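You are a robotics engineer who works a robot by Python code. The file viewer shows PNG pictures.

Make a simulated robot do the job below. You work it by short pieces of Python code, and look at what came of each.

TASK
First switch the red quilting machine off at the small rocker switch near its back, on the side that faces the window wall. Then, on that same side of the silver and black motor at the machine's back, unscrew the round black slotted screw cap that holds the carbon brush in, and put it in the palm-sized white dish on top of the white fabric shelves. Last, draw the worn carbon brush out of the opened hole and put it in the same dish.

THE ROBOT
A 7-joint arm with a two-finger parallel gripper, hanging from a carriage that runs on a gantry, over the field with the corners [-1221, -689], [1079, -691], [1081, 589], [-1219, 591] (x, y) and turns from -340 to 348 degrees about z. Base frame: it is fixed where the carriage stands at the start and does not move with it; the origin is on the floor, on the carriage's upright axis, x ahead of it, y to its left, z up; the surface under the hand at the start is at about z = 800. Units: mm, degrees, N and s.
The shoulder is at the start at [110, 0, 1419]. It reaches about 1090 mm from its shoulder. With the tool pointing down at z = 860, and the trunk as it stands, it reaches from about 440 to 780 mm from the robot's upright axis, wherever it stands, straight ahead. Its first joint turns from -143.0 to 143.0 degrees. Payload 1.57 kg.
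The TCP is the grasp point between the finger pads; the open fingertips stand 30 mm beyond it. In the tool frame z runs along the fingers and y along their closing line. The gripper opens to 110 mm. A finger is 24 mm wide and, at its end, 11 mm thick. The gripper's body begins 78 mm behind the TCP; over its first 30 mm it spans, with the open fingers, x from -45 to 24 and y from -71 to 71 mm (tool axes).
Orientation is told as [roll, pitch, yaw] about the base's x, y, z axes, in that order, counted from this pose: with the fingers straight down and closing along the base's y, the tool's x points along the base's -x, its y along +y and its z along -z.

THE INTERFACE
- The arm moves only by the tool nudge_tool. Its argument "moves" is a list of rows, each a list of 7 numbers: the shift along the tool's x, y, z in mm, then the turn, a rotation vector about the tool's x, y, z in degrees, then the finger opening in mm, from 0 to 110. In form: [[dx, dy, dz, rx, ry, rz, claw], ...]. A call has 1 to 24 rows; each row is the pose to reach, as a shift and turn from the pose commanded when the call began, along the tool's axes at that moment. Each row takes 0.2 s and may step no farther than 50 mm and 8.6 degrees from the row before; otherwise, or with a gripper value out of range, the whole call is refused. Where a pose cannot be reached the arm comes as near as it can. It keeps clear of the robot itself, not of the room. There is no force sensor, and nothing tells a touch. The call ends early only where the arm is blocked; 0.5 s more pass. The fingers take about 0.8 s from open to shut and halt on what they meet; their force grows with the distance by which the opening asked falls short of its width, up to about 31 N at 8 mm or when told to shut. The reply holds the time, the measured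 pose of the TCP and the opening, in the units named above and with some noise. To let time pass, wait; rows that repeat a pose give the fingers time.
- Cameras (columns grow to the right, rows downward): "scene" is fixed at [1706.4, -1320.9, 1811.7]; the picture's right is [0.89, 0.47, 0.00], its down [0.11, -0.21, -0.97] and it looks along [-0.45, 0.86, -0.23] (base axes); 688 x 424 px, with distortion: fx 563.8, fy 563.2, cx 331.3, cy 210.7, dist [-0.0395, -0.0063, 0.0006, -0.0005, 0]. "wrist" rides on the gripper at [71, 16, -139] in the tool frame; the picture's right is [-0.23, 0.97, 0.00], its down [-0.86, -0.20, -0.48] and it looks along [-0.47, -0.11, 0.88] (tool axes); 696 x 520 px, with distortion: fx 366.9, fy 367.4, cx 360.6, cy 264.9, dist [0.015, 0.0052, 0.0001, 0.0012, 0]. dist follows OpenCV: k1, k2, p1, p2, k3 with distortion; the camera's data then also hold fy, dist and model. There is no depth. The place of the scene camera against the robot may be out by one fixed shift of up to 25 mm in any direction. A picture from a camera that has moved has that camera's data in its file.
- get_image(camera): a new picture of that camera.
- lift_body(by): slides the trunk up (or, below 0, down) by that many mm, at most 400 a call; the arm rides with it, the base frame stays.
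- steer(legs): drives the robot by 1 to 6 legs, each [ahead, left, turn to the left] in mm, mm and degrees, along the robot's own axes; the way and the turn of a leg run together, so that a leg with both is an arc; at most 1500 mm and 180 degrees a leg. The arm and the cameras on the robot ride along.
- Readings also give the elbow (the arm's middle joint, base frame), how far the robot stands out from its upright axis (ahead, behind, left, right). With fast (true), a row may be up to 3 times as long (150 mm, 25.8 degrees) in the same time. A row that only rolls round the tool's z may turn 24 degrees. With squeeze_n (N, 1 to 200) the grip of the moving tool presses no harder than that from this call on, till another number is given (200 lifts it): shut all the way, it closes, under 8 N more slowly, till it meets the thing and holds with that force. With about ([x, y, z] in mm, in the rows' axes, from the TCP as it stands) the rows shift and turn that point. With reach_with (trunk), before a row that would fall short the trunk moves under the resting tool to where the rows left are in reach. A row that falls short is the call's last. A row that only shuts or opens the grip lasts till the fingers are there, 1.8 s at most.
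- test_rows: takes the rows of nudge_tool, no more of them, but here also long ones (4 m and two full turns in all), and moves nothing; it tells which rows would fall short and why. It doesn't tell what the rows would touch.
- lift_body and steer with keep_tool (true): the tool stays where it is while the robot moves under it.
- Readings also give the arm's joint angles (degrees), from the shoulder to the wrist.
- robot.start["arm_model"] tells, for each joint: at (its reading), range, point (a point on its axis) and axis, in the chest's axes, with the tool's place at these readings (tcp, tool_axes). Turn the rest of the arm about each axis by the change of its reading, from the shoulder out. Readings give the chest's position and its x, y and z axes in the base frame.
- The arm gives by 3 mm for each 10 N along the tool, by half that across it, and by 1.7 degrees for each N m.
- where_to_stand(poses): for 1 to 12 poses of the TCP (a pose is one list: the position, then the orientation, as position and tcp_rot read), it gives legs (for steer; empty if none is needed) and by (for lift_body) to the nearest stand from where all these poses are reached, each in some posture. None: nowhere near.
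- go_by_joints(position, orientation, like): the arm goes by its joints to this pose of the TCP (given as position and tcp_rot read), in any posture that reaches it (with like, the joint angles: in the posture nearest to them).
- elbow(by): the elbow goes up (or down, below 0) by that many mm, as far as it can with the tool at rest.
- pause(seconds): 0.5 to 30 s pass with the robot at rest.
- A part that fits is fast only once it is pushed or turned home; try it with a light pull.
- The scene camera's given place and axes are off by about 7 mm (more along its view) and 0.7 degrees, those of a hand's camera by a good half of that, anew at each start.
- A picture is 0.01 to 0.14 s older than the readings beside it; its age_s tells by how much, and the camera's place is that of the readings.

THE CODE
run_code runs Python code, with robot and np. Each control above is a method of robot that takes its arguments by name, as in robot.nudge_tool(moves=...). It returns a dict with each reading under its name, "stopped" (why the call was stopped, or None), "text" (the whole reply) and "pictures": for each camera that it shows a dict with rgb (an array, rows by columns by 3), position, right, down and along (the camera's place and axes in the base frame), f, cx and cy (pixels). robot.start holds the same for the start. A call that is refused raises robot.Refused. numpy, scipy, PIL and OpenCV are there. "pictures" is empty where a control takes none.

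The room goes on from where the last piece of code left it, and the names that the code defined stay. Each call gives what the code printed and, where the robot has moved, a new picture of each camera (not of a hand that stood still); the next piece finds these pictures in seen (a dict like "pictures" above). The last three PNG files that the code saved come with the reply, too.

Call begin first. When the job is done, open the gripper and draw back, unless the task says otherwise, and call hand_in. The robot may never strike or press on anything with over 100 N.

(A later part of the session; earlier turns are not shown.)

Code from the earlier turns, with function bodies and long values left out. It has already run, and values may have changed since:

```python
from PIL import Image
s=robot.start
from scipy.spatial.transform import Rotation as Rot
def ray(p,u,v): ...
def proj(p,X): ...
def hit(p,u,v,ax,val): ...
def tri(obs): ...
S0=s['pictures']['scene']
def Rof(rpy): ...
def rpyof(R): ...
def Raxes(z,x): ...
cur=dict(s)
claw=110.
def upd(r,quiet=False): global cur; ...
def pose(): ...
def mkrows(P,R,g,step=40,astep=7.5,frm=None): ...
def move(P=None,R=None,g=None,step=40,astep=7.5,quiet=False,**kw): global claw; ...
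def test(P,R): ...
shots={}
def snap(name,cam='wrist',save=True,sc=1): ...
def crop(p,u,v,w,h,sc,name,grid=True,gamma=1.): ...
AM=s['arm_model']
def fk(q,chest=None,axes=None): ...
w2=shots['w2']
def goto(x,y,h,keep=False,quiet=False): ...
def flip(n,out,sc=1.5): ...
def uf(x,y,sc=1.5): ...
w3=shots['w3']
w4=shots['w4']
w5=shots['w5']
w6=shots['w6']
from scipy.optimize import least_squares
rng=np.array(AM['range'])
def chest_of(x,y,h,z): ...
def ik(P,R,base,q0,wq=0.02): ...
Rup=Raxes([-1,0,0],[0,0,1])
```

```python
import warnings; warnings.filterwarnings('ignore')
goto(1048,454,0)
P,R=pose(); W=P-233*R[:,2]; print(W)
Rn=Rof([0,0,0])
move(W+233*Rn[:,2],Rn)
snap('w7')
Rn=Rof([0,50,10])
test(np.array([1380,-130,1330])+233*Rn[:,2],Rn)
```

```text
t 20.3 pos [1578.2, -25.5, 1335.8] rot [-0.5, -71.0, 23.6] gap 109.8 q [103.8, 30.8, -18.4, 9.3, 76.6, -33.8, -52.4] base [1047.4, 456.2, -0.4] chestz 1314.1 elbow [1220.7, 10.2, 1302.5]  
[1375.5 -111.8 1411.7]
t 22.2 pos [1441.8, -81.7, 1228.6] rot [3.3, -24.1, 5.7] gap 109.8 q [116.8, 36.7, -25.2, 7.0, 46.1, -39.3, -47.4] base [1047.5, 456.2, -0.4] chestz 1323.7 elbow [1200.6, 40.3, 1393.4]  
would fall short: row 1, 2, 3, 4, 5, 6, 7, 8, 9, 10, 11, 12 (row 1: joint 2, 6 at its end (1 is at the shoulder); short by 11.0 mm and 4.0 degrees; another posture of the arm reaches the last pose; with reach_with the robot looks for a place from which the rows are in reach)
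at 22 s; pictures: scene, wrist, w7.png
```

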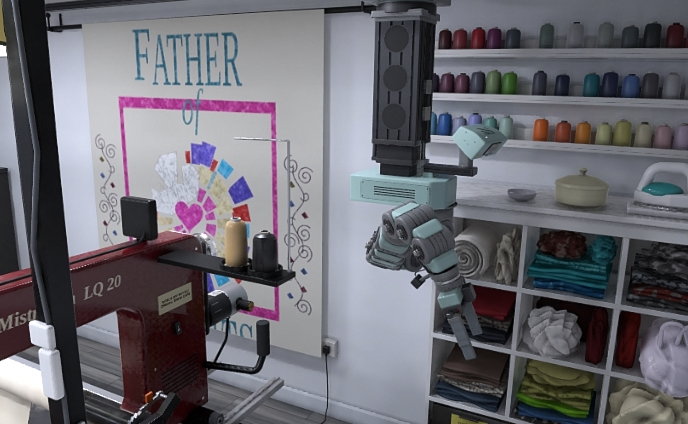

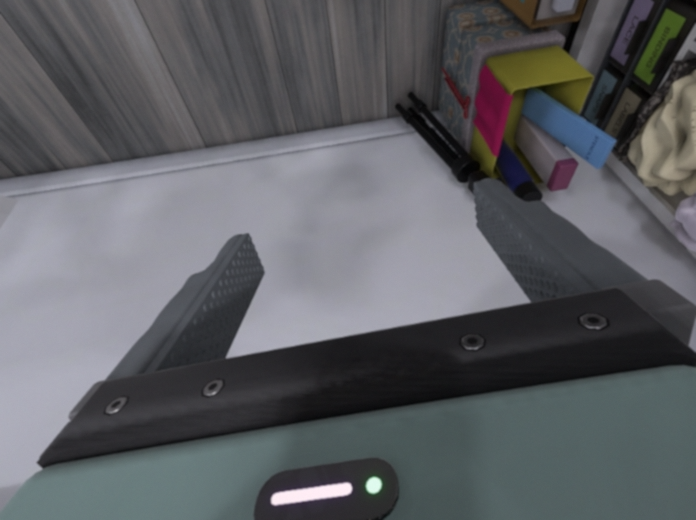

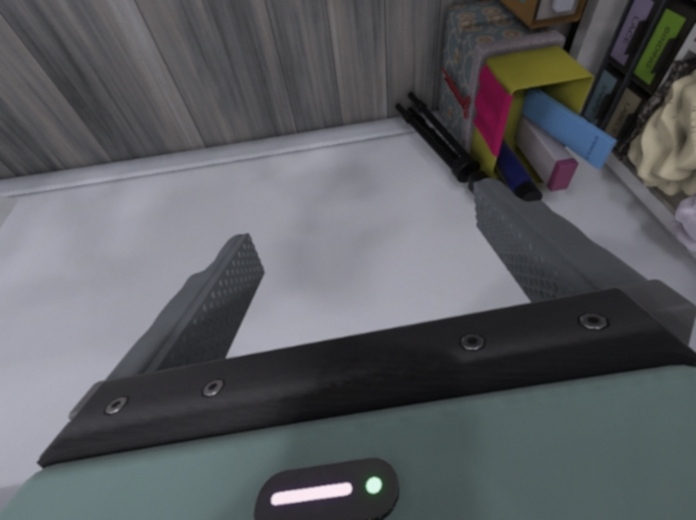

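```python
def base(): return (*cur['robot x, y, heading'],cur['chest position'][2])
def qnow(): return np.array(cur['joint angles'])
def path(q1,n=6):
    c,A=chest_of(*base())
    for t in np.linspace(0,1,n+1):
        pts,R=fk(qnow()*(1-t)+np.array(q1)*t,c,A); print('el',pts[3],'wr',pts[5],'tcp',pts[-1],'cam',pts[-1]+R@[71,16,-139])
Pv=np.array([1130,-120,1150.]); Rv=Raxes([-1,-0.1,-0.1],[0,0,1])
q,e,pts=ik(Pv,Rv,base(),np.array([85,24,-5,3,-85,-28,-85])); print(q,e); path(q)
```

```text
[ 36.4  27.4  19.3  -2.7 -77.2 -31.9 -72.5] 0.015598258928219692
el [1198.1   29.9 1381.2] wr [1352.  -112.9 1426.7] tcp [1445.3  -88.7 1214.5] cam [1323.2  -93.7 1313. ]
el [1235.7   10.9 1371.9] wr [1355.4 -166.5 1391.1] tcp [1419.5 -172.9 1167.2] cam [1314.5 -147.9 1281.1]
el [1277.7    2.3 1352.1] wr [1358.5 -196.2 1336.3] tcp [1368.4 -212.5 1104.1] cam [1296.6 -172.3 1237.7]
el [1321.4    6.5 1325. ] wr [1361.  -198.6 1274.8] tcp [1298.7 -208.9 1050.5] cam [1273.9 -168.1 1200. ]
el [1362.7   24.8 1294.5] wr [1361.4 -177.2 1221.3] tcp [1222.3 -178.1 1034.4] cam [1253.1 -145.  1184.6]
el [1397.3   56.1 1264.9] wr [1360.4 -140.4 1186.2] tcp [1158.5 -143.  1069.9] cam [1244.6 -116.4 1198.4]
el [1421.7   97.7 1240.5] wr [1360.7  -96.9 1173.1] tcp [1130. -120. 1150.] cam [1259.1  -91.  1234.4]
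at 22 s; pictures: none, as the robot has not moved
```

```python
def gj(P,R,q):
    r=upd(robot.go_by_joints(position=[float(v) for v in P],orientation=[float(v) for v in rpyof(R)],like=[float(v) for v in q]))
    if r['stopped']: print(r['text'])
    return r
def move(P=None,R=None,g=None,step=40,astep=7.5,quiet=False,**kw):
    global claw
    if g is not None: claw=g
    if P is None: P=pose()[0]
    if R is None: R=pose()[1]
    for it in range(6):
        rows=mkrows(P,R,claw,step,astep)
        r=upd(robot.nudge_tool(moves=rows[:24],**kw),quiet or len(rows)>24)
        if len(rows)<=24 or r['stopped']: break
    e=np.linalg.norm(pose()[0]-P); ea=np.degrees(Rot.from_matrix(pose()[1].T@R).magnitude())
    extra=[l for l in r['text'].split('\n') if l.split(':')[0] not in r]
    if r['stopped'] or e>3 or ea>1.5 or extra: print('!! off by %.1f mm %.1f deg'%(e,ea),extra)
    return r
gj(Pv,Rv,q)
snap('v1',sc=2)
```

```text
t 27.2 pos [1129.5, -120.2, 1150.1] rot [-1.4, 84.3, 4.4] gap 109.8 q [12.3, 32.3, 33.3, -4.2, -89.4, -31.7, -75.1] base [1047.5, 456.2, -0.4] chestz 1319.1 elbow [1407.1, 116.7, 1235.7]
at 27 s; pictures: scene, wrist, v1.png
```

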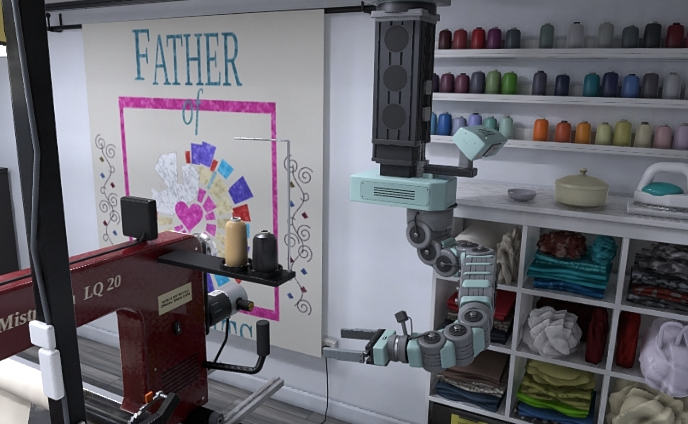

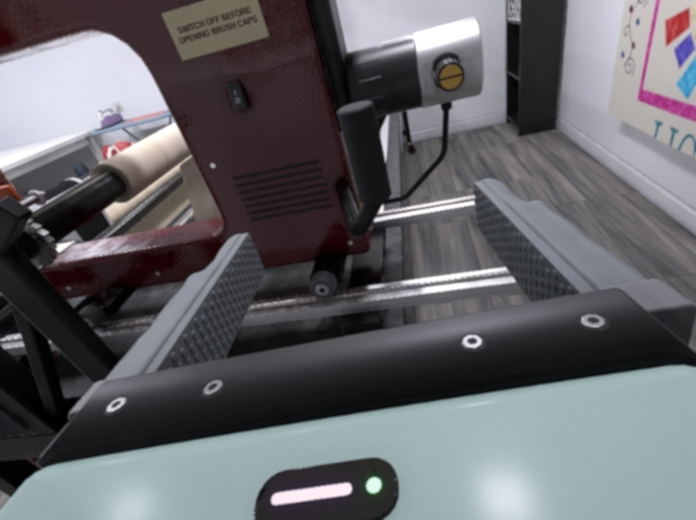

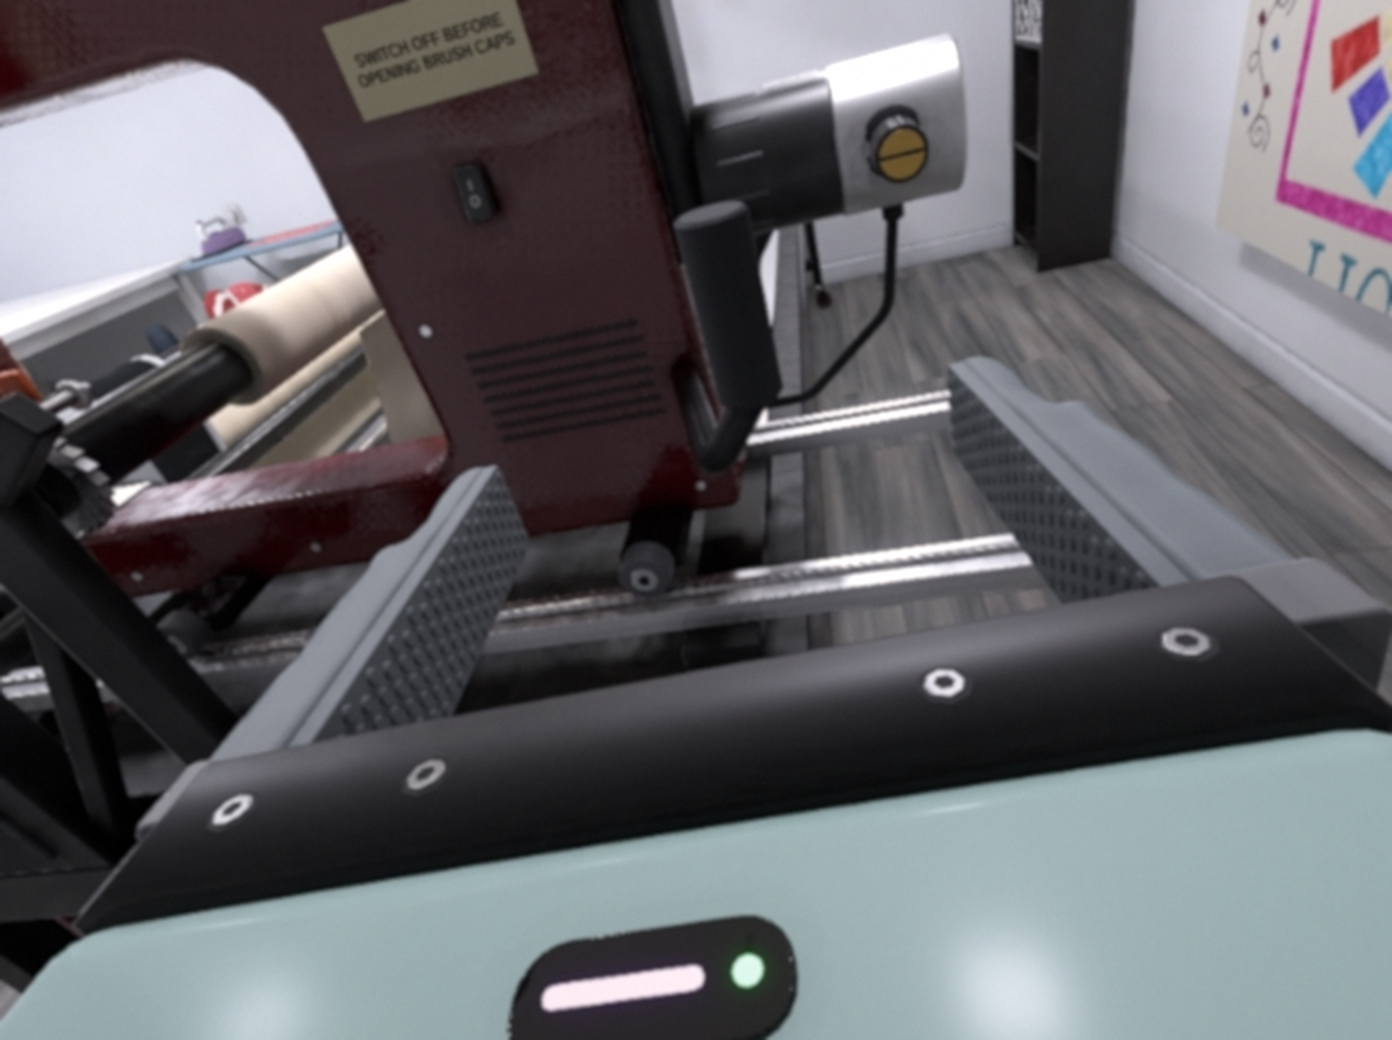

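```python
v1=shots['v1']
print('sw',tri([(S0,178,328),(v1,237,96)]),'cap',tri([(S0,251,305),(v1,450.5,76.5)]),'handle',tri([(S0,263,322),(v1,356,106)]))
goto(1048,290,-0.4)
snap('v2',save=False)
test([950,-312,1160],Rup)
```

```text
sw (array([ 731.6, -318.8, 1180.4]), array([1.3, 1.3])) cap (array([ 761. ,  -39.8, 1146.4]), array([1.8, 1.8])) handle (array([ 875.8, -143.8, 1159.5]), array([3.1, 3.1]))
t 28.8 pos [1129.3, -284.3, 1150.0] rot [-0.7, 84.3, 4.8] gap 109.8 q [12.5, 32.3, 33.2, -4.2, -89.3, -31.7, -75.2] base [1048.0, 287.6, -0.7] chestz 1319.7 elbow [1406.9, -46.7, 1235.1]  
every row is in reach
at 29 s; pictures: scene, wrist
```

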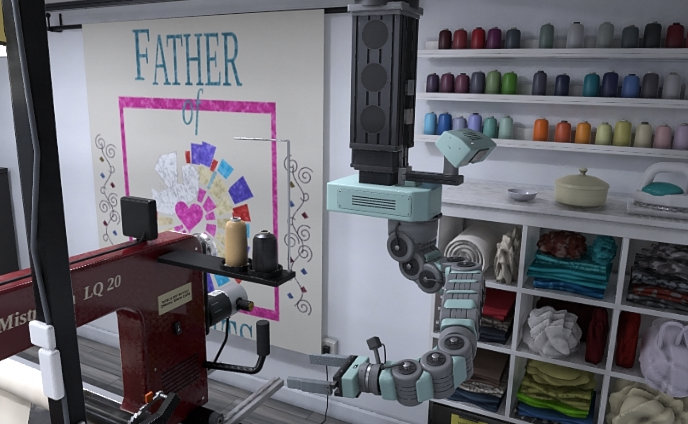

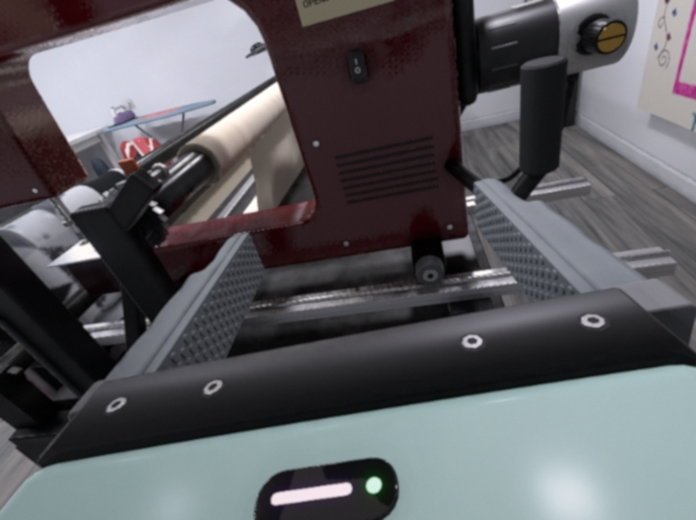

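```python
move([950,-318,1175],Rup,g=0)
snap('v3',save=False)
move([850,-318,1185],Rup)
p=snap('v4',save=False)
u,v=proj(p,[731,-318,1180]); print(u,v)
crop(p,u,v,100,100,8,'a',gamma=.7)
```

```text
t 30.2 pos [948.5, -320.0, 1178.1] rot [49.1, 89.6, 49.1] gap 14.5 q [33.5, 29.9, 30.9, -2.3, -90.5, -28.1, -80.7] base [1048.0, 287.2, -0.7] chestz 1319.8 elbow [1288.0, -113.4, 1213.1]  
!! off by 4.0 mm 0.4 deg []
t 31.5 pos [851.2, -317.0, 1182.7] rot [179.1, 89.7, 179.4] gap 0.1 q [41.0, 28.8, 32.1, -1.8, -89.7, -24.7, -80.7] base [1048.0, 287.2, -0.7] chestz 1329.9 elbow [1220.6, -122.7, 1212.8]  
362.2371567629886 185.52251708194112
at 32 s; pictures: scene, wrist, a.png
```

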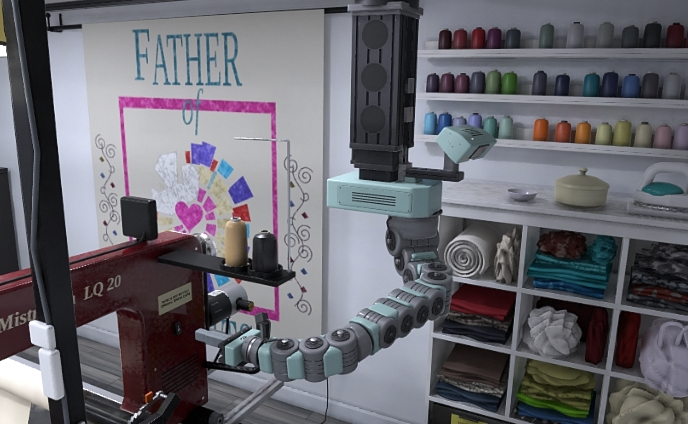

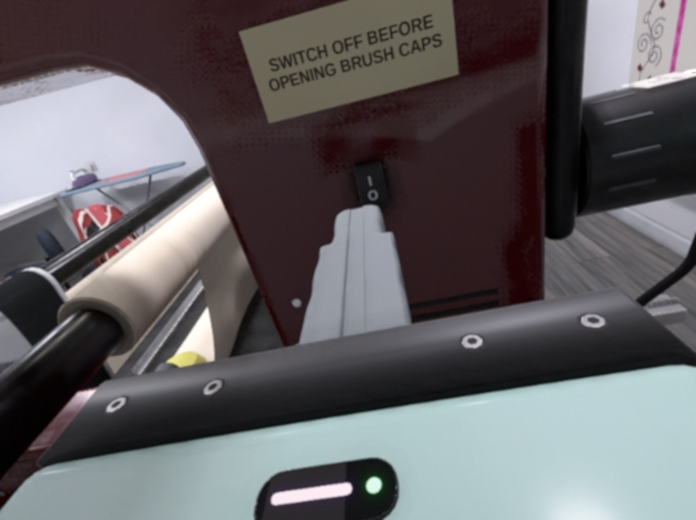

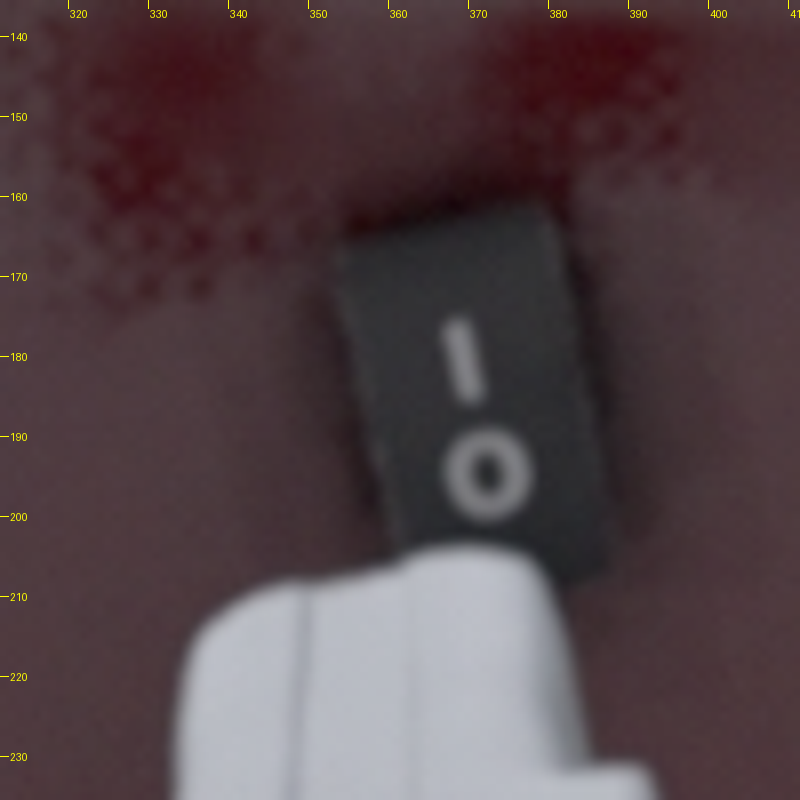

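```python
move([830,-380,1150],Rup)
p=snap('v5',save=False)
u,v=proj(p,[731,-314,1180]); crop(p,u,v,80,80,8,'a',gamma=.6)
move([830,-290,1150],Rup)
p=snap('v6',save=False)
u,v=proj(p,[731,-314,1180]); crop(p,u,v,80,80,8,'b',gamma=.6)
crop(S0,178,328,30,30,20,'c',gamma=.6)
```

```text
t 32.5 pos [830.3, -380.7, 1149.7] rot [-125.0, 89.6, -125.5] gap 0.1 q [76.5, 28.2, 9.3, -1.7, -89.6, -28.1, -77.9] base [1048.1, 287.2, -0.7] chestz 1329.5 elbow [1169.4, -180.1, 1191.9]  
t 33.6 pos [830.3, -292.2, 1150.4] rot [22.8, 89.3, 23.3] gap 0.1 q [37.1, 19.9, 35.1, 4.0, -60.0, -25.6, -94.6] base [1047.9, 287.2, -0.7] chestz 1330.3 elbow [1189.3, -87.9, 1139.6]
at 34 s; pictures: scene, wrist, a.png, b.png, c.png
```

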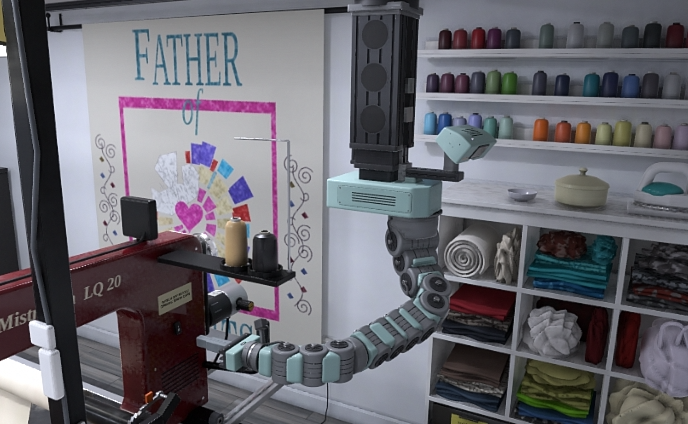

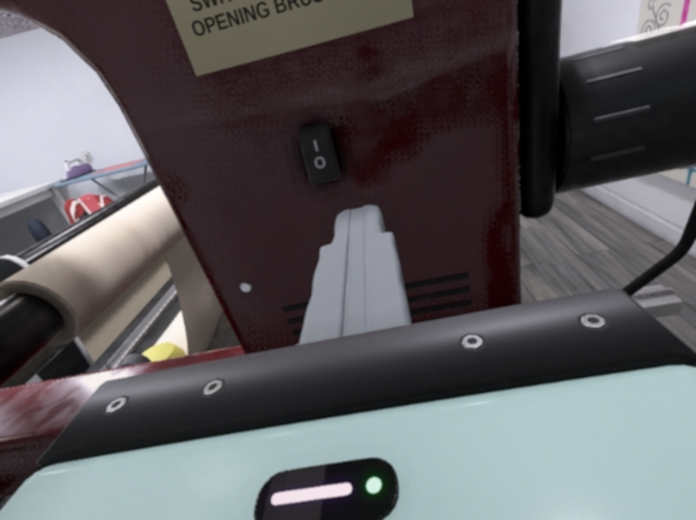

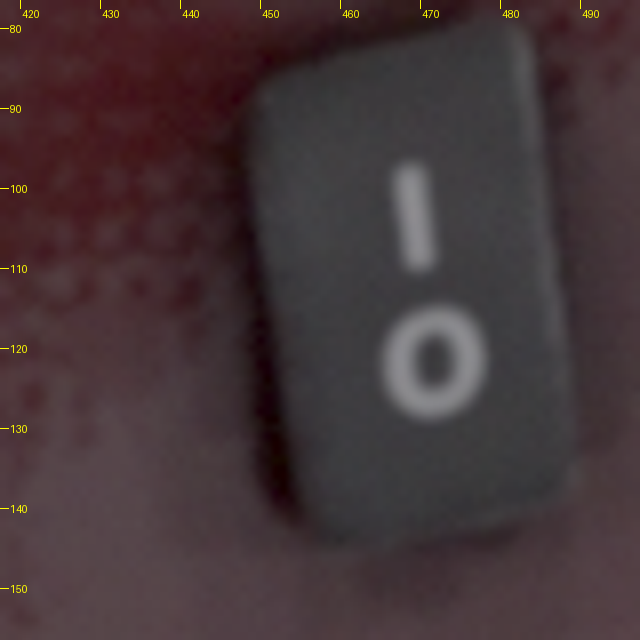

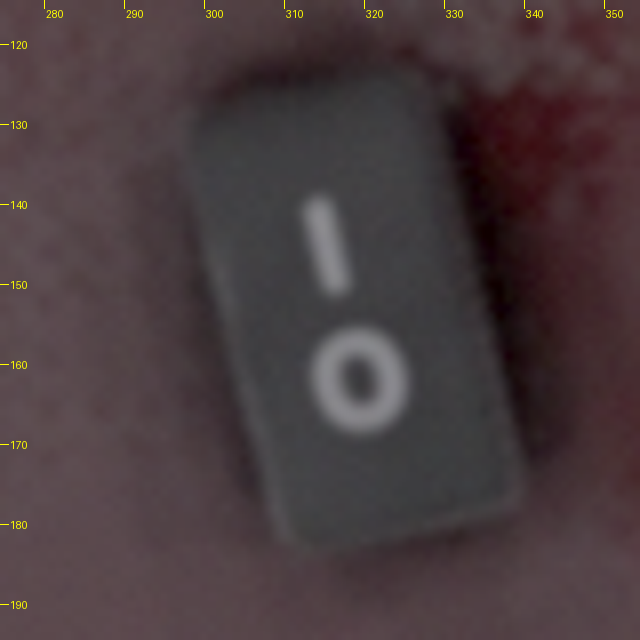

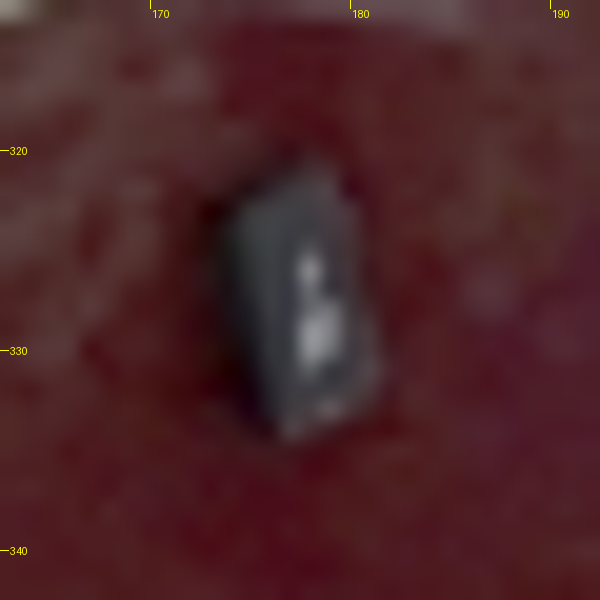

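```python
v2,v3,v4,v5,v6=[shots['v%d'%i] for i in range(2,7)]
print('O',tri([(v4,372.5,194.7),(v5,471.6,121.7),(v6,319.4,162),(v2,358,70.5),(v1,237.3,100.5)]))
print('O',tri([(v4,372.5,194.7),(v5,471.6,121.7),(v6,319.4,162)]))
print('I',tri([(v4,369.5,180.5),(v5,469.3,103.6),(v6,315.3,145.3)]))
print('BR',tri([(v4,388,207),(v5,490,138),(v6,340.5,177.5)]))
print('BL',tri([(v5,458,145),(v6,310,183.5)]))
print('screw',tri([(v4,296,303),(v6,245.5,288),(v2,316,143.5)]))
P,R=pose()
for t in ([12,0,30],[10,0,30],[8,0,30],[12,11,30],[12,-11,30],[0,0,0],[0,0,30]): print(t,proj(v6,P+R@t))
print(R.T@(v6['position']-P))
P0,Rs=np.array(s['position']),Rof(s['tcp_rot'])
for t in ([12,55,30],[12,-55,30],[-12,55,30],[-12,-55,30]): print(t,proj(shots['w0'],P0+Rs@t))
crop(shots['v1'],245,250,80,80,8,'a');crop(shots['v1'],485,205,80,80,8,'b');crop(v6,358,230,80,80,8,'c')
```

```text
O (array([ 750.7, -311. , 1178.4]), array([0.7, 0.8, 1.9, 1.2, 0.8]))
O (array([ 748.4, -310.7, 1178.3]), array([1.4, 0.5, 1.1]))
I (array([ 746.7, -310.7, 1187.7]), array([1.4, 0.5, 1.1]))
BR (array([ 747.9, -301.4, 1166.8]), array([1.8, 0.5, 1.4]))
BL (array([ 746.9, -319.2, 1167.4]), array([0.1, 0.1]))
screw (array([ 736.7, -392.6, 1098.6]), array([1.3, 1.2, 0.5]))
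[12, 0, 30] [352.2 214.5]
[10, 0, 30] [353.2 218.3]
[8, 0, 30] [354.1 222.1]
[12, 11, 30] [374.4 209.6]
[12, -11, 30] [330.2 219.4]
[0, 0, 0] [357.4 265.5]
[0, 0, 30] [357.9 236.7]
[  72.6   18.4 -137.6]
[12, 55, 30] [469.  182.2]
[12, -55, 30] [248.2 231.1]
[-12, 55, 30] [473.2 228.5]
[-12, -55, 30] [264.8 271.7]
at 34 s; pictures: a.png, b.png, c.png
```

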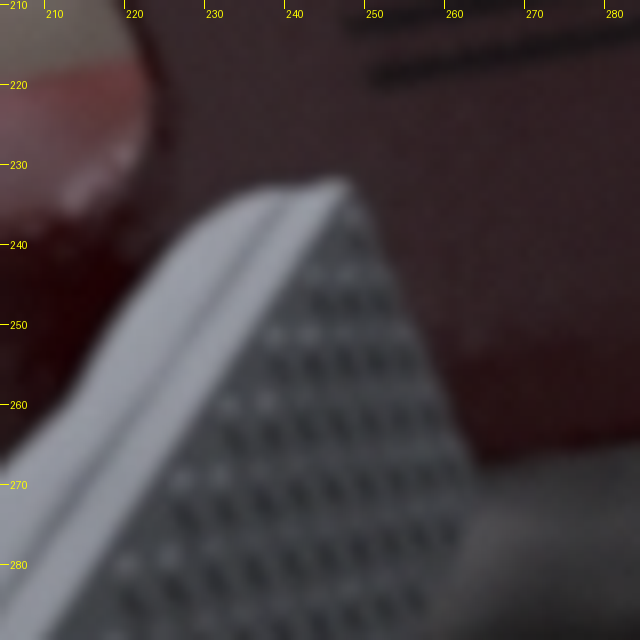

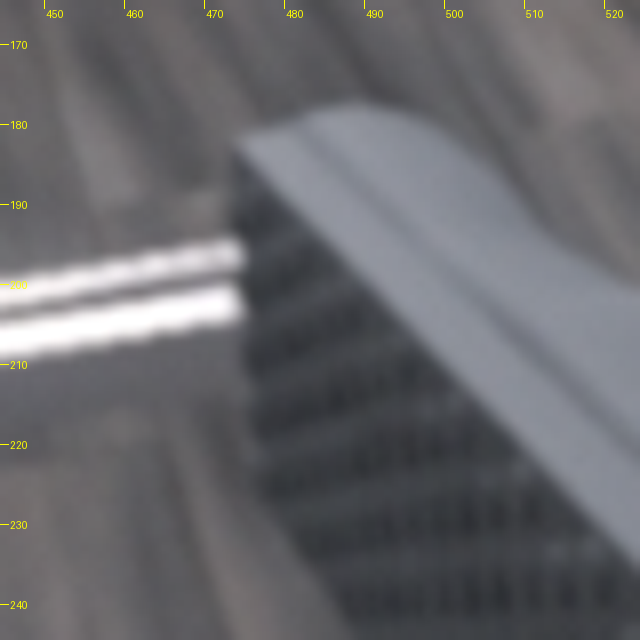

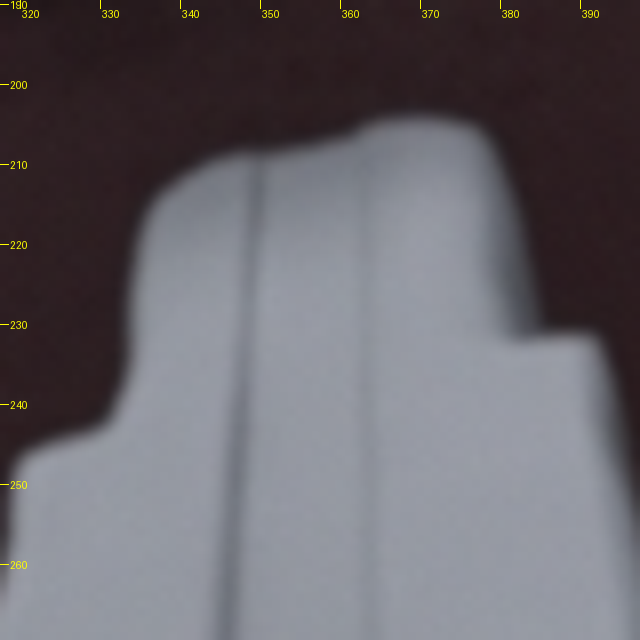

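```python
def snap(name,cam='wrist',save=False,sc=1):
    r=robot.get_image(camera=cam); p=r['pictures'][cam]; shots[name]=p
    if 'position' in r: upd(r,True); p['tcp']=pose(); p['gap']=r['finger_gap']
    if save:
        im=Image.fromarray(p['rgb'])
        if sc!=1: im=im.resize((int(im.width*sc),int(im.height*sc)),Image.LANCZOS)
        im.save(name+'.png')
    return p
move([797,-310.5,1162],Rup,step=15)
upd(robot.pause(seconds=0.7))
p=snap('v7'); print(p.get('tcp'))
P,R=pose(); print(R.T@(p['position']-P))
print(proj(p,[749,-310.7,1178.3]),proj(p,P+R@[12,0,30]))
crop(p,358,195,100,100,8,'a',gamma=.6)
```

```text
t 34.7 pos [795.6, -306.1, 1162.7] rot [-126.0, 89.5, -126.2] gap 0.1 q [52.0, 20.2, 28.7, 6.7, -63.6, -26.0, -98.9] base [1048.0, 287.2, -0.7] chestz 1327.9 elbow [1153.1, -110.5, 1130.6]  
!! off by 4.7 mm 0.5 deg []
t 35.4 pos [795.8, -306.4, 1162.6] rot [-130.3, 89.7, -130.3] gap 0.1 q [51.8, 20.2, 28.8, 6.7, -63.4, -26.0, -98.9] base [1048.0, 287.2, -0.7] chestz 1327.9 elbow [1151.9, -108.9, 1129.7]  
None
[  72.4   15.6 -138.1]
[348.1 196.4] [357.6 212.3]
at 35 s; pictures: scene, wrist, a.png
```

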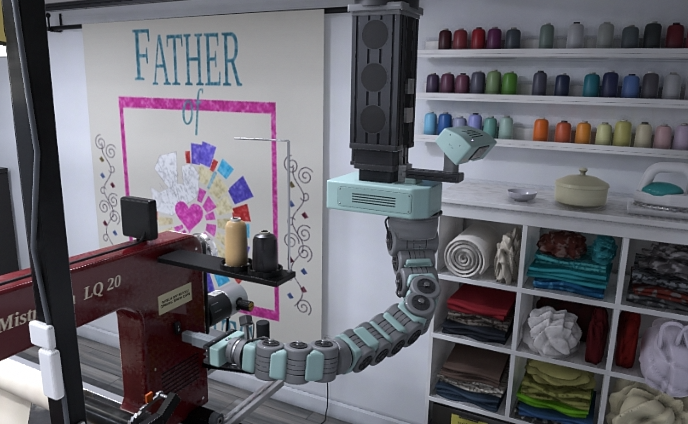

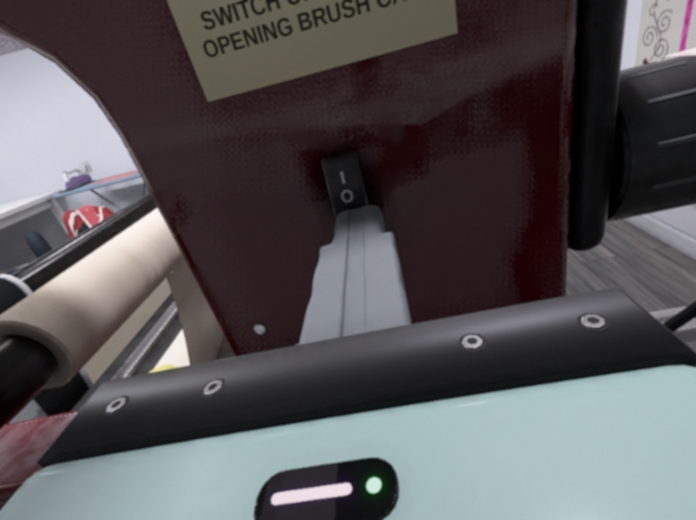

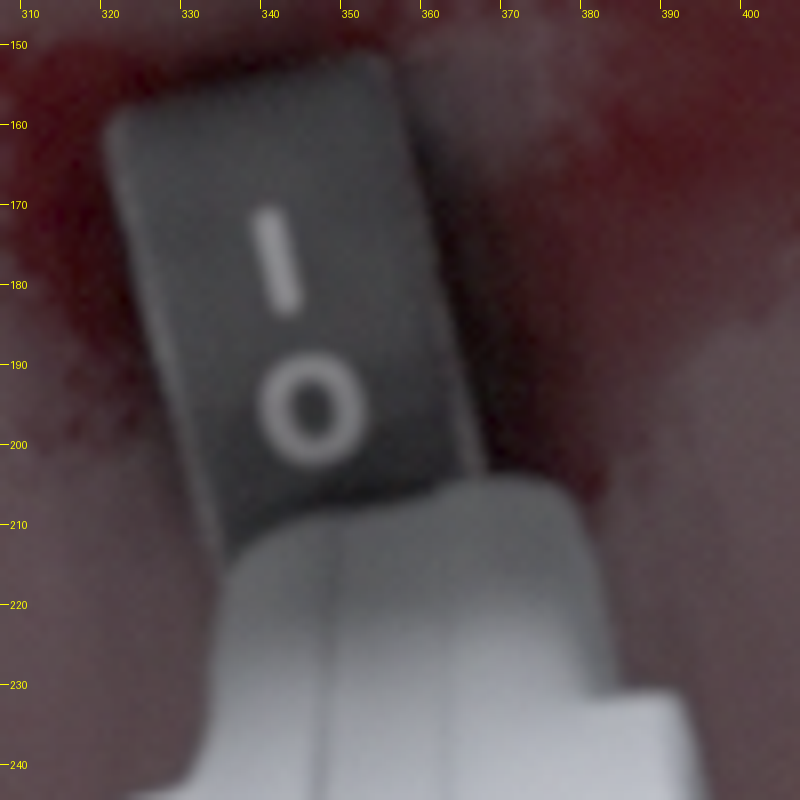

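```python
np.set_printoptions(precision=2)
for i in range(6):
    r=robot.get_image(camera='wrist'); p=r['pictures']['wrist']
    print(p['position'],np.array(p['along'])*57.3,np.array(p['right'])*57.3, list(r.keys()) if i==0 else '')
for i in range(5):
    r=robot.pause(seconds=0.5); print(r['position'],Rot.from_matrix(Rup.T@Rof(r['tcp_rot'])).as_rotvec(degrees=True))
```

```text
[ 934.1 -290.5 1234.5] [-50.44  -6.33 -26.45] [ -0.03  55.74 -13.28] ['stopped', 'text', 'taken', 'pictures']
[ 934.1 -290.5 1234.5] [-50.44  -6.33 -26.45] [ -0.03  55.74 -13.28] 
[ 934.1 -290.5 1234.5] [-50.44  -6.33 -26.45] [ -0.03  55.74 -13.28] 
[ 934.1 -290.5 1234.5] [-50.44  -6.33 -26.45] [ -0.03  55.74 -13.28] 
[ 934.1 -290.5 1234.5] [-50.44  -6.33 -26.45] [ -0.03  55.74 -13.28] 
[ 934.1 -290.5 1234.5] [-50.44  -6.33 -26.45] [ -0.03  55.74 -13.28] 
[795.8, -306.3, 1162.6] [0.   0.19 0.23]
[795.8, -306.3, 1162.6] [0.   0.19 0.23]
[795.8, -306.3, 1162.6] [0.   0.19 0.23]
[795.8, -306.3, 1162.6] [-0.1   0.19  0.23]
[795.8, -306.3, 1162.6] [0.1  0.25 0.31]
at 38 s; pictures: scene, wrist
```

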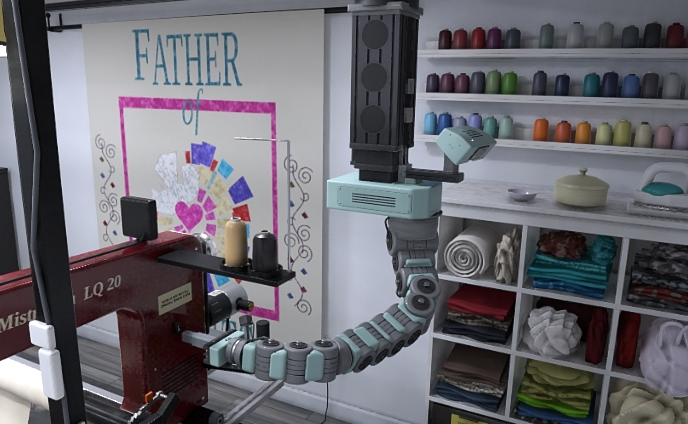

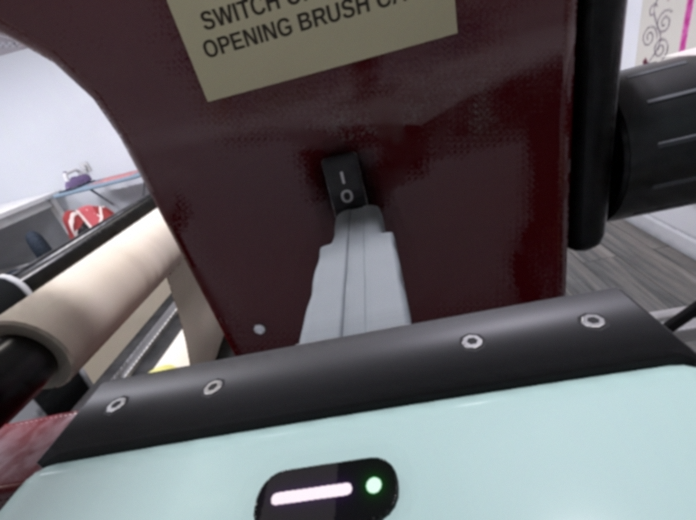

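```python
def rel(d=(0,0,0),rv=(0,0,0),g=None,n=None,step=10,wait=0.0,quiet=False,frame='base',**kw):
    """shift d (base axes or tool axes) from the commanded pose"""
    global claw
    if g is not None: claw=g
    R=pose()[1]; d=np.array(d,float); rv=np.array(rv,float)
    if frame=='base': d=R.T@d
    if n is None: n=max(1,int(np.ceil(max(np.linalg.norm(d)/step,np.linalg.norm(rv)/7.5))))
    rows=[list(map(float,list(d*i/n)+list(rv*i/n)+[claw])) for i in range(1,n+1)]
    r=upd(robot.nudge_tool(moves=rows,**kw),quiet or wait>0)
    extra=[l for l in r['text'].split('\n') if l.split(':')[0] not in r]
    if r['stopped'] or extra: print('!!',r['stopped'],extra)
    if wait>0: upd(robot.pause(seconds=wait),quiet)
    return r
rel([-8,-4.5,0],wait=.5)
p=snap('v8'); a=crop(p,358,195,100,100,5,None,gamma=.6)
rel([-7,0,0],step=3,wait=.5)
p=snap('v9'); b=crop(p,358,195,100,100,5,None,gamma=.6)
def side(ims,name):
    W=sum(i.width for i in ims);H=max(i.height for i in ims);o=Image.new('RGB',(W,H));x=0
    for i in ims:o.paste(i,(x,0));x+=i.width
    o.save(name+'.png')
side([a,b],'a')
```

```text
t 39.1 pos [785.9, -312.9, 1161.9] rot [-129.9, 89.7, -130.0] gap 0.1 q [54.5, 20.9, 27.5, 6.3, -66.1, -25.5, -97.9] base [1048.0, 287.2, -0.7] chestz 1327.9 elbow [1150.1, -118.8, 1132.9]  
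t 40.6 pos [779.8, -312.3, 1162.0] rot [-129.6, 89.8, -129.7] gap 0.1 q [55.6, 21.2, 27.1, 6.1, -66.9, -25.2, -97.4] base [1048.0, 287.2, -0.7] chestz 1327.9 elbow [1142.9, -117.0, 1132.3]
at 41 s; pictures: scene, wrist, a.png
```

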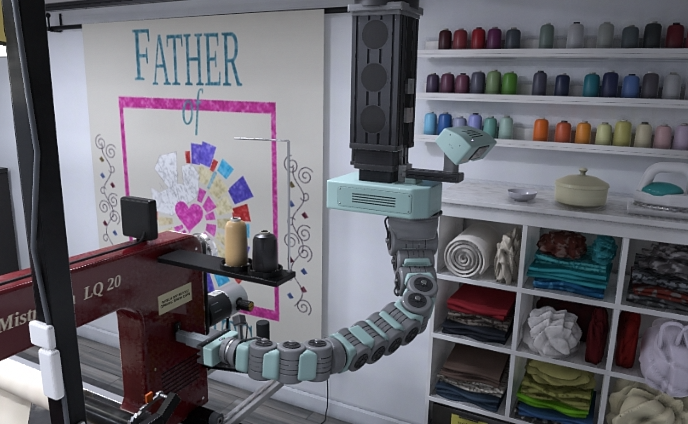

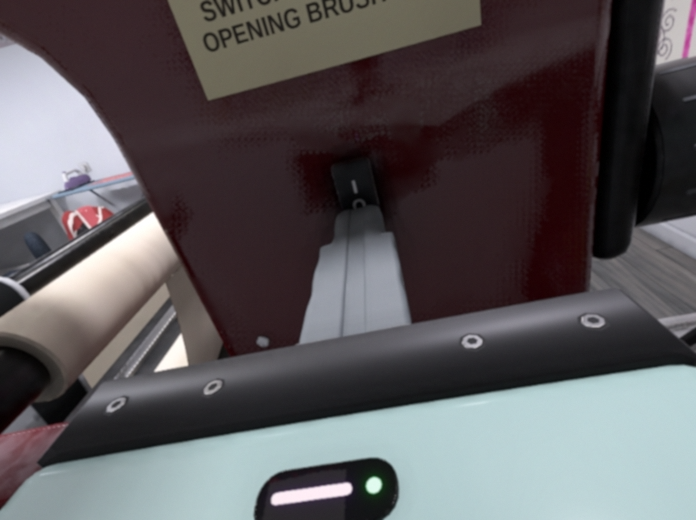

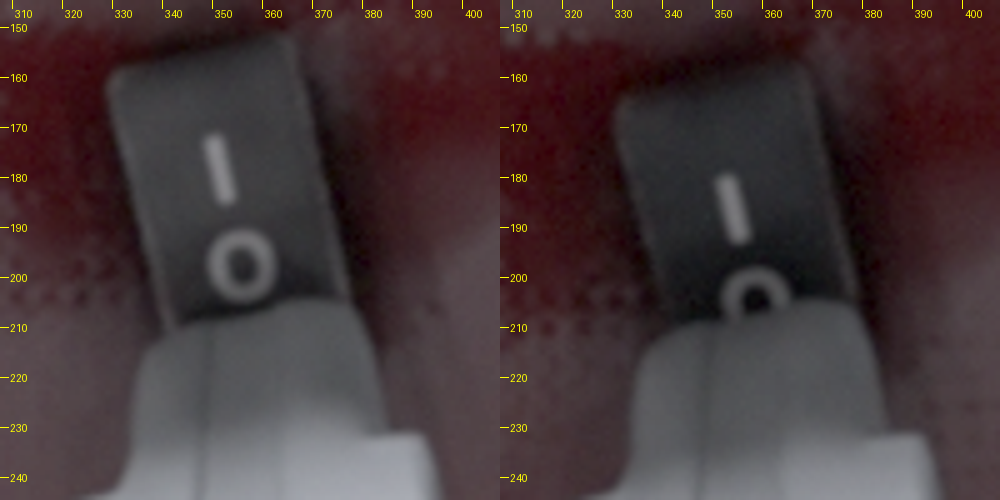

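```python
rel([-2,0,-1],step=3,wait=.5)
p=snap('v10'); a=crop(p,358,195,100,100,4,None,gamma=.6)
rel([15,0,0],step=8)
move([830,-380,1150],Rup); upd(robot.pause(seconds=.5))
p=snap('v11')
u,v=proj(p,[747,-311,1183]); b=crop(p,u,v,100,100,4,None,gamma=.6)
u,v=proj(v5,[747,-311,1183]); c=crop(v5,u,v,100,100,4,None,gamma=.6)
side([a,b,c],'a')
sc_=snap('s1','scene')
side([crop(S0,178,328,30,30,16,None,gamma=.6),crop(sc_,178,328,30,30,16,None,gamma=.6)],'b')
```

```text
t 41.6 pos [779.1, -313.2, 1160.4] rot [-134.0, 89.6, -133.8] gap 0.1 q [55.8, 21.2, 27.0, 6.0, -67.1, -25.2, -97.2] base [1048.0, 287.2, -0.7] chestz 1327.9 elbow [1143.4, -119.1, 1133.4]  
t 42.3 pos [793.9, -313.0, 1159.5] rot [-132.3, 89.7, -132.3] gap 0.1 q [54.0, 20.9, 27.3, 6.3, -66.1, -25.7, -97.7] base [1048.0, 287.2, -0.7] chestz 1327.9 elbow [1152.6, -115.0, 1129.3]  
t 43.9 pos [831.1, -380.1, 1151.5] rot [167.1, 89.8, 166.9] gap 0.1 q [75.5, 26.8, 9.9, 0.7, -87.6, -28.1, -83.7] base [1048.0, 287.2, -0.7] chestz 1327.9 elbow [1169.8, -173.2, 1174.1]  
t 44.4 pos [831.0, -380.0, 1151.6] rot [170.2, 89.7, 170.1] gap 0.1 q [75.5, 26.8, 9.9, 0.7, -87.6, -28.1, -83.7] base [1048.0, 287.2, -0.7] chestz 1327.9 elbow [1169.8, -173.2, 1174.1]
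at 44 s; pictures: scene, wrist, a.png, b.png
```

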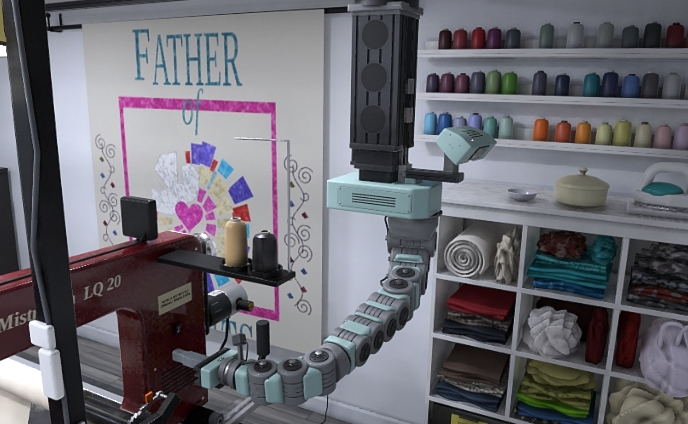

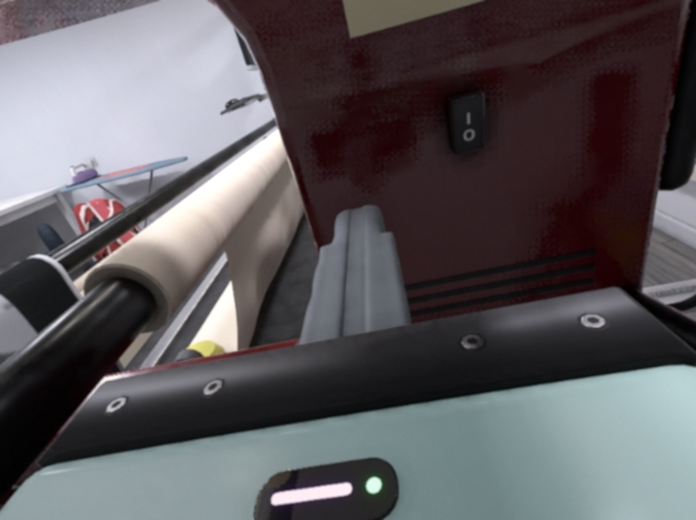

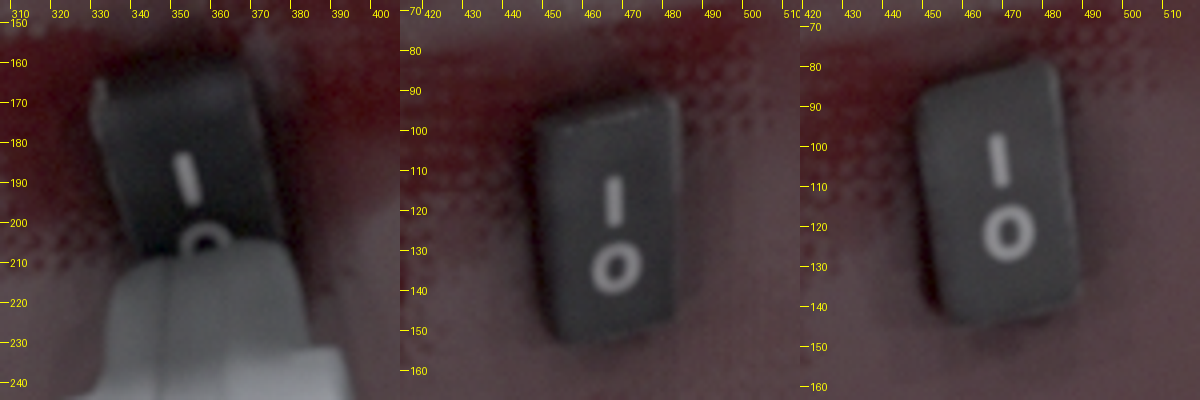

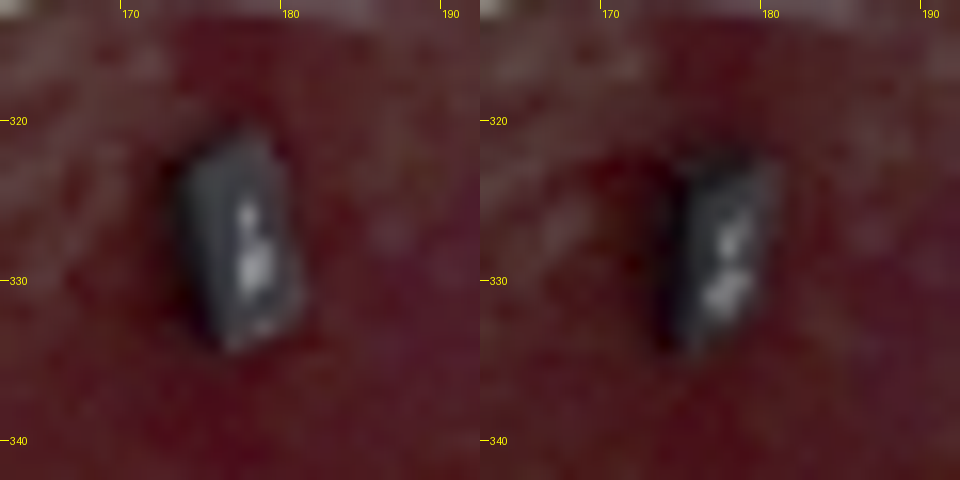

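```python
move([1010,-330,1160],Rup)
goto(1048,545,-0.5)
move([900,-30,1150],Rup,g=50); upd(robot.pause(seconds=.5))
p=snap('c1')
u,v=proj(p,[765,-40,1150]); crop(p,u,v,120,120,7,'a',gamma=.7)
```

```text
t 45.9 pos [1008.1, -326.8, 1162.8] rot [21.6, 90.0, 21.5] gap 0.1 q [51.7, 20.8, 15.0, 9.1, -78.9, -34.4, -101.9] base [1048.0, 287.2, -0.7] chestz 1334.2 elbow [1290.9, -112.4, 1115.8]  
!! off by 4.7 mm 0.1 deg []
t 47.8 pos [1009.8, -69.6, 1161.6] rot [10.4, 89.8, 10.5] gap 0.1 q [51.7, 20.9, 15.0, 9.0, -79.0, -34.4, -101.8] base [1047.1, 547.6, -0.2] chestz 1333.0 elbow [1291.0, 143.6, 1120.5]  
t 49.6 pos [901.0, -29.6, 1153.4] rot [-139.4, 89.8, -139.5] gap 50.5 q [56.3, 15.4, 21.0, 14.7, -64.5, -33.5, -110.6] base [1047.1, 548.0, -0.2] chestz 1333.0 elbow [1189.5, 174.3, 1075.7]  
!! off by 3.6 mm 0.2 deg []
t 50.1 pos [900.9, -29.3, 1153.0] rot [-141.4, 89.8, -141.3] gap 50.5 q [56.4, 15.3, 21.0, 14.7, -64.4, -33.6, -110.6] base [1047.1, 548.0, -0.2] chestz 1333.0 elbow [1188.5, 175.3, 1075.9]
at 50 s; pictures: scene, wrist, a.png
```

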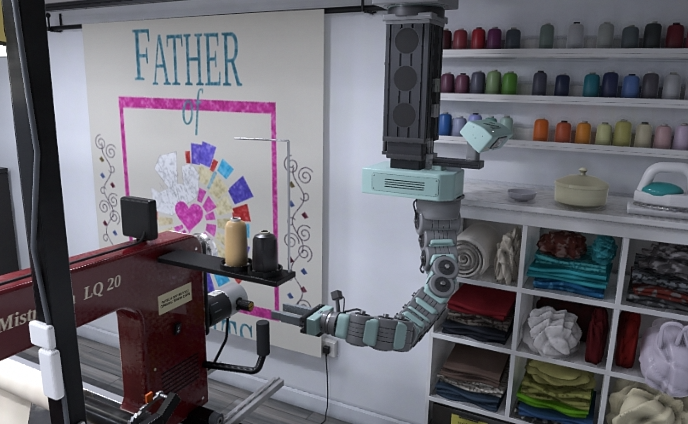

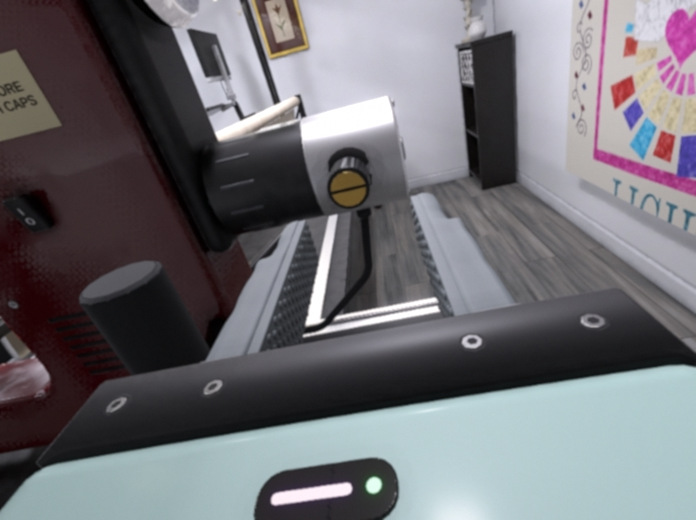

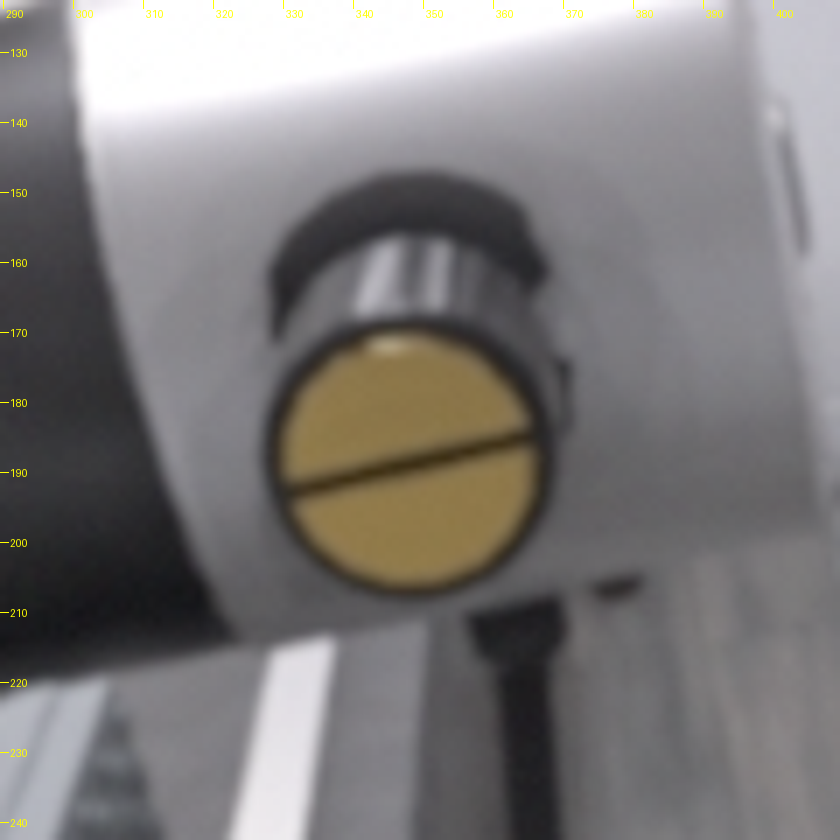

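```python
def mv(P,R,g=None,tol=0.8,step=40,it=3,quiet=False):
    move(P,R,g=g,step=step,quiet=True) if True else None
    upd(robot.pause(seconds=.5),True)
    for i in range(it):
        p,Rc=pose(); e=np.array(P)-p; rv=Rot.from_matrix(Rc.T@R).as_rotvec(degrees=True)
        if np.linalg.norm(e)<tol and np.linalg.norm(rv)<.5: break
        if np.linalg.norm(e)>12 or np.linalg.norm(rv)>4: print('far off'); break
        rel(e*.9,rv*.9,wait=.5,quiet=True)
    upd(cur,quiet)
Rside=Raxes([-0.6,-0.8,0],[0,0,1])
test([860,60,1140],Rside)
Rtop=Raxes([-0.85,0,-0.5],[0,0,1])
test([870,-30,1220],Rtop)
```

```text
would fall short: row 12 (row 12: joint 4, 7 at its end (1 is at the shoulder); short by 7.0 mm and 3.0 degrees; the last pose is in reach with the trunk moved by 50.0 mm; with reach_with the robot looks for a place from which the rows are in reach)
every row is in reach
at 50 s; pictures: scene, wrist
```

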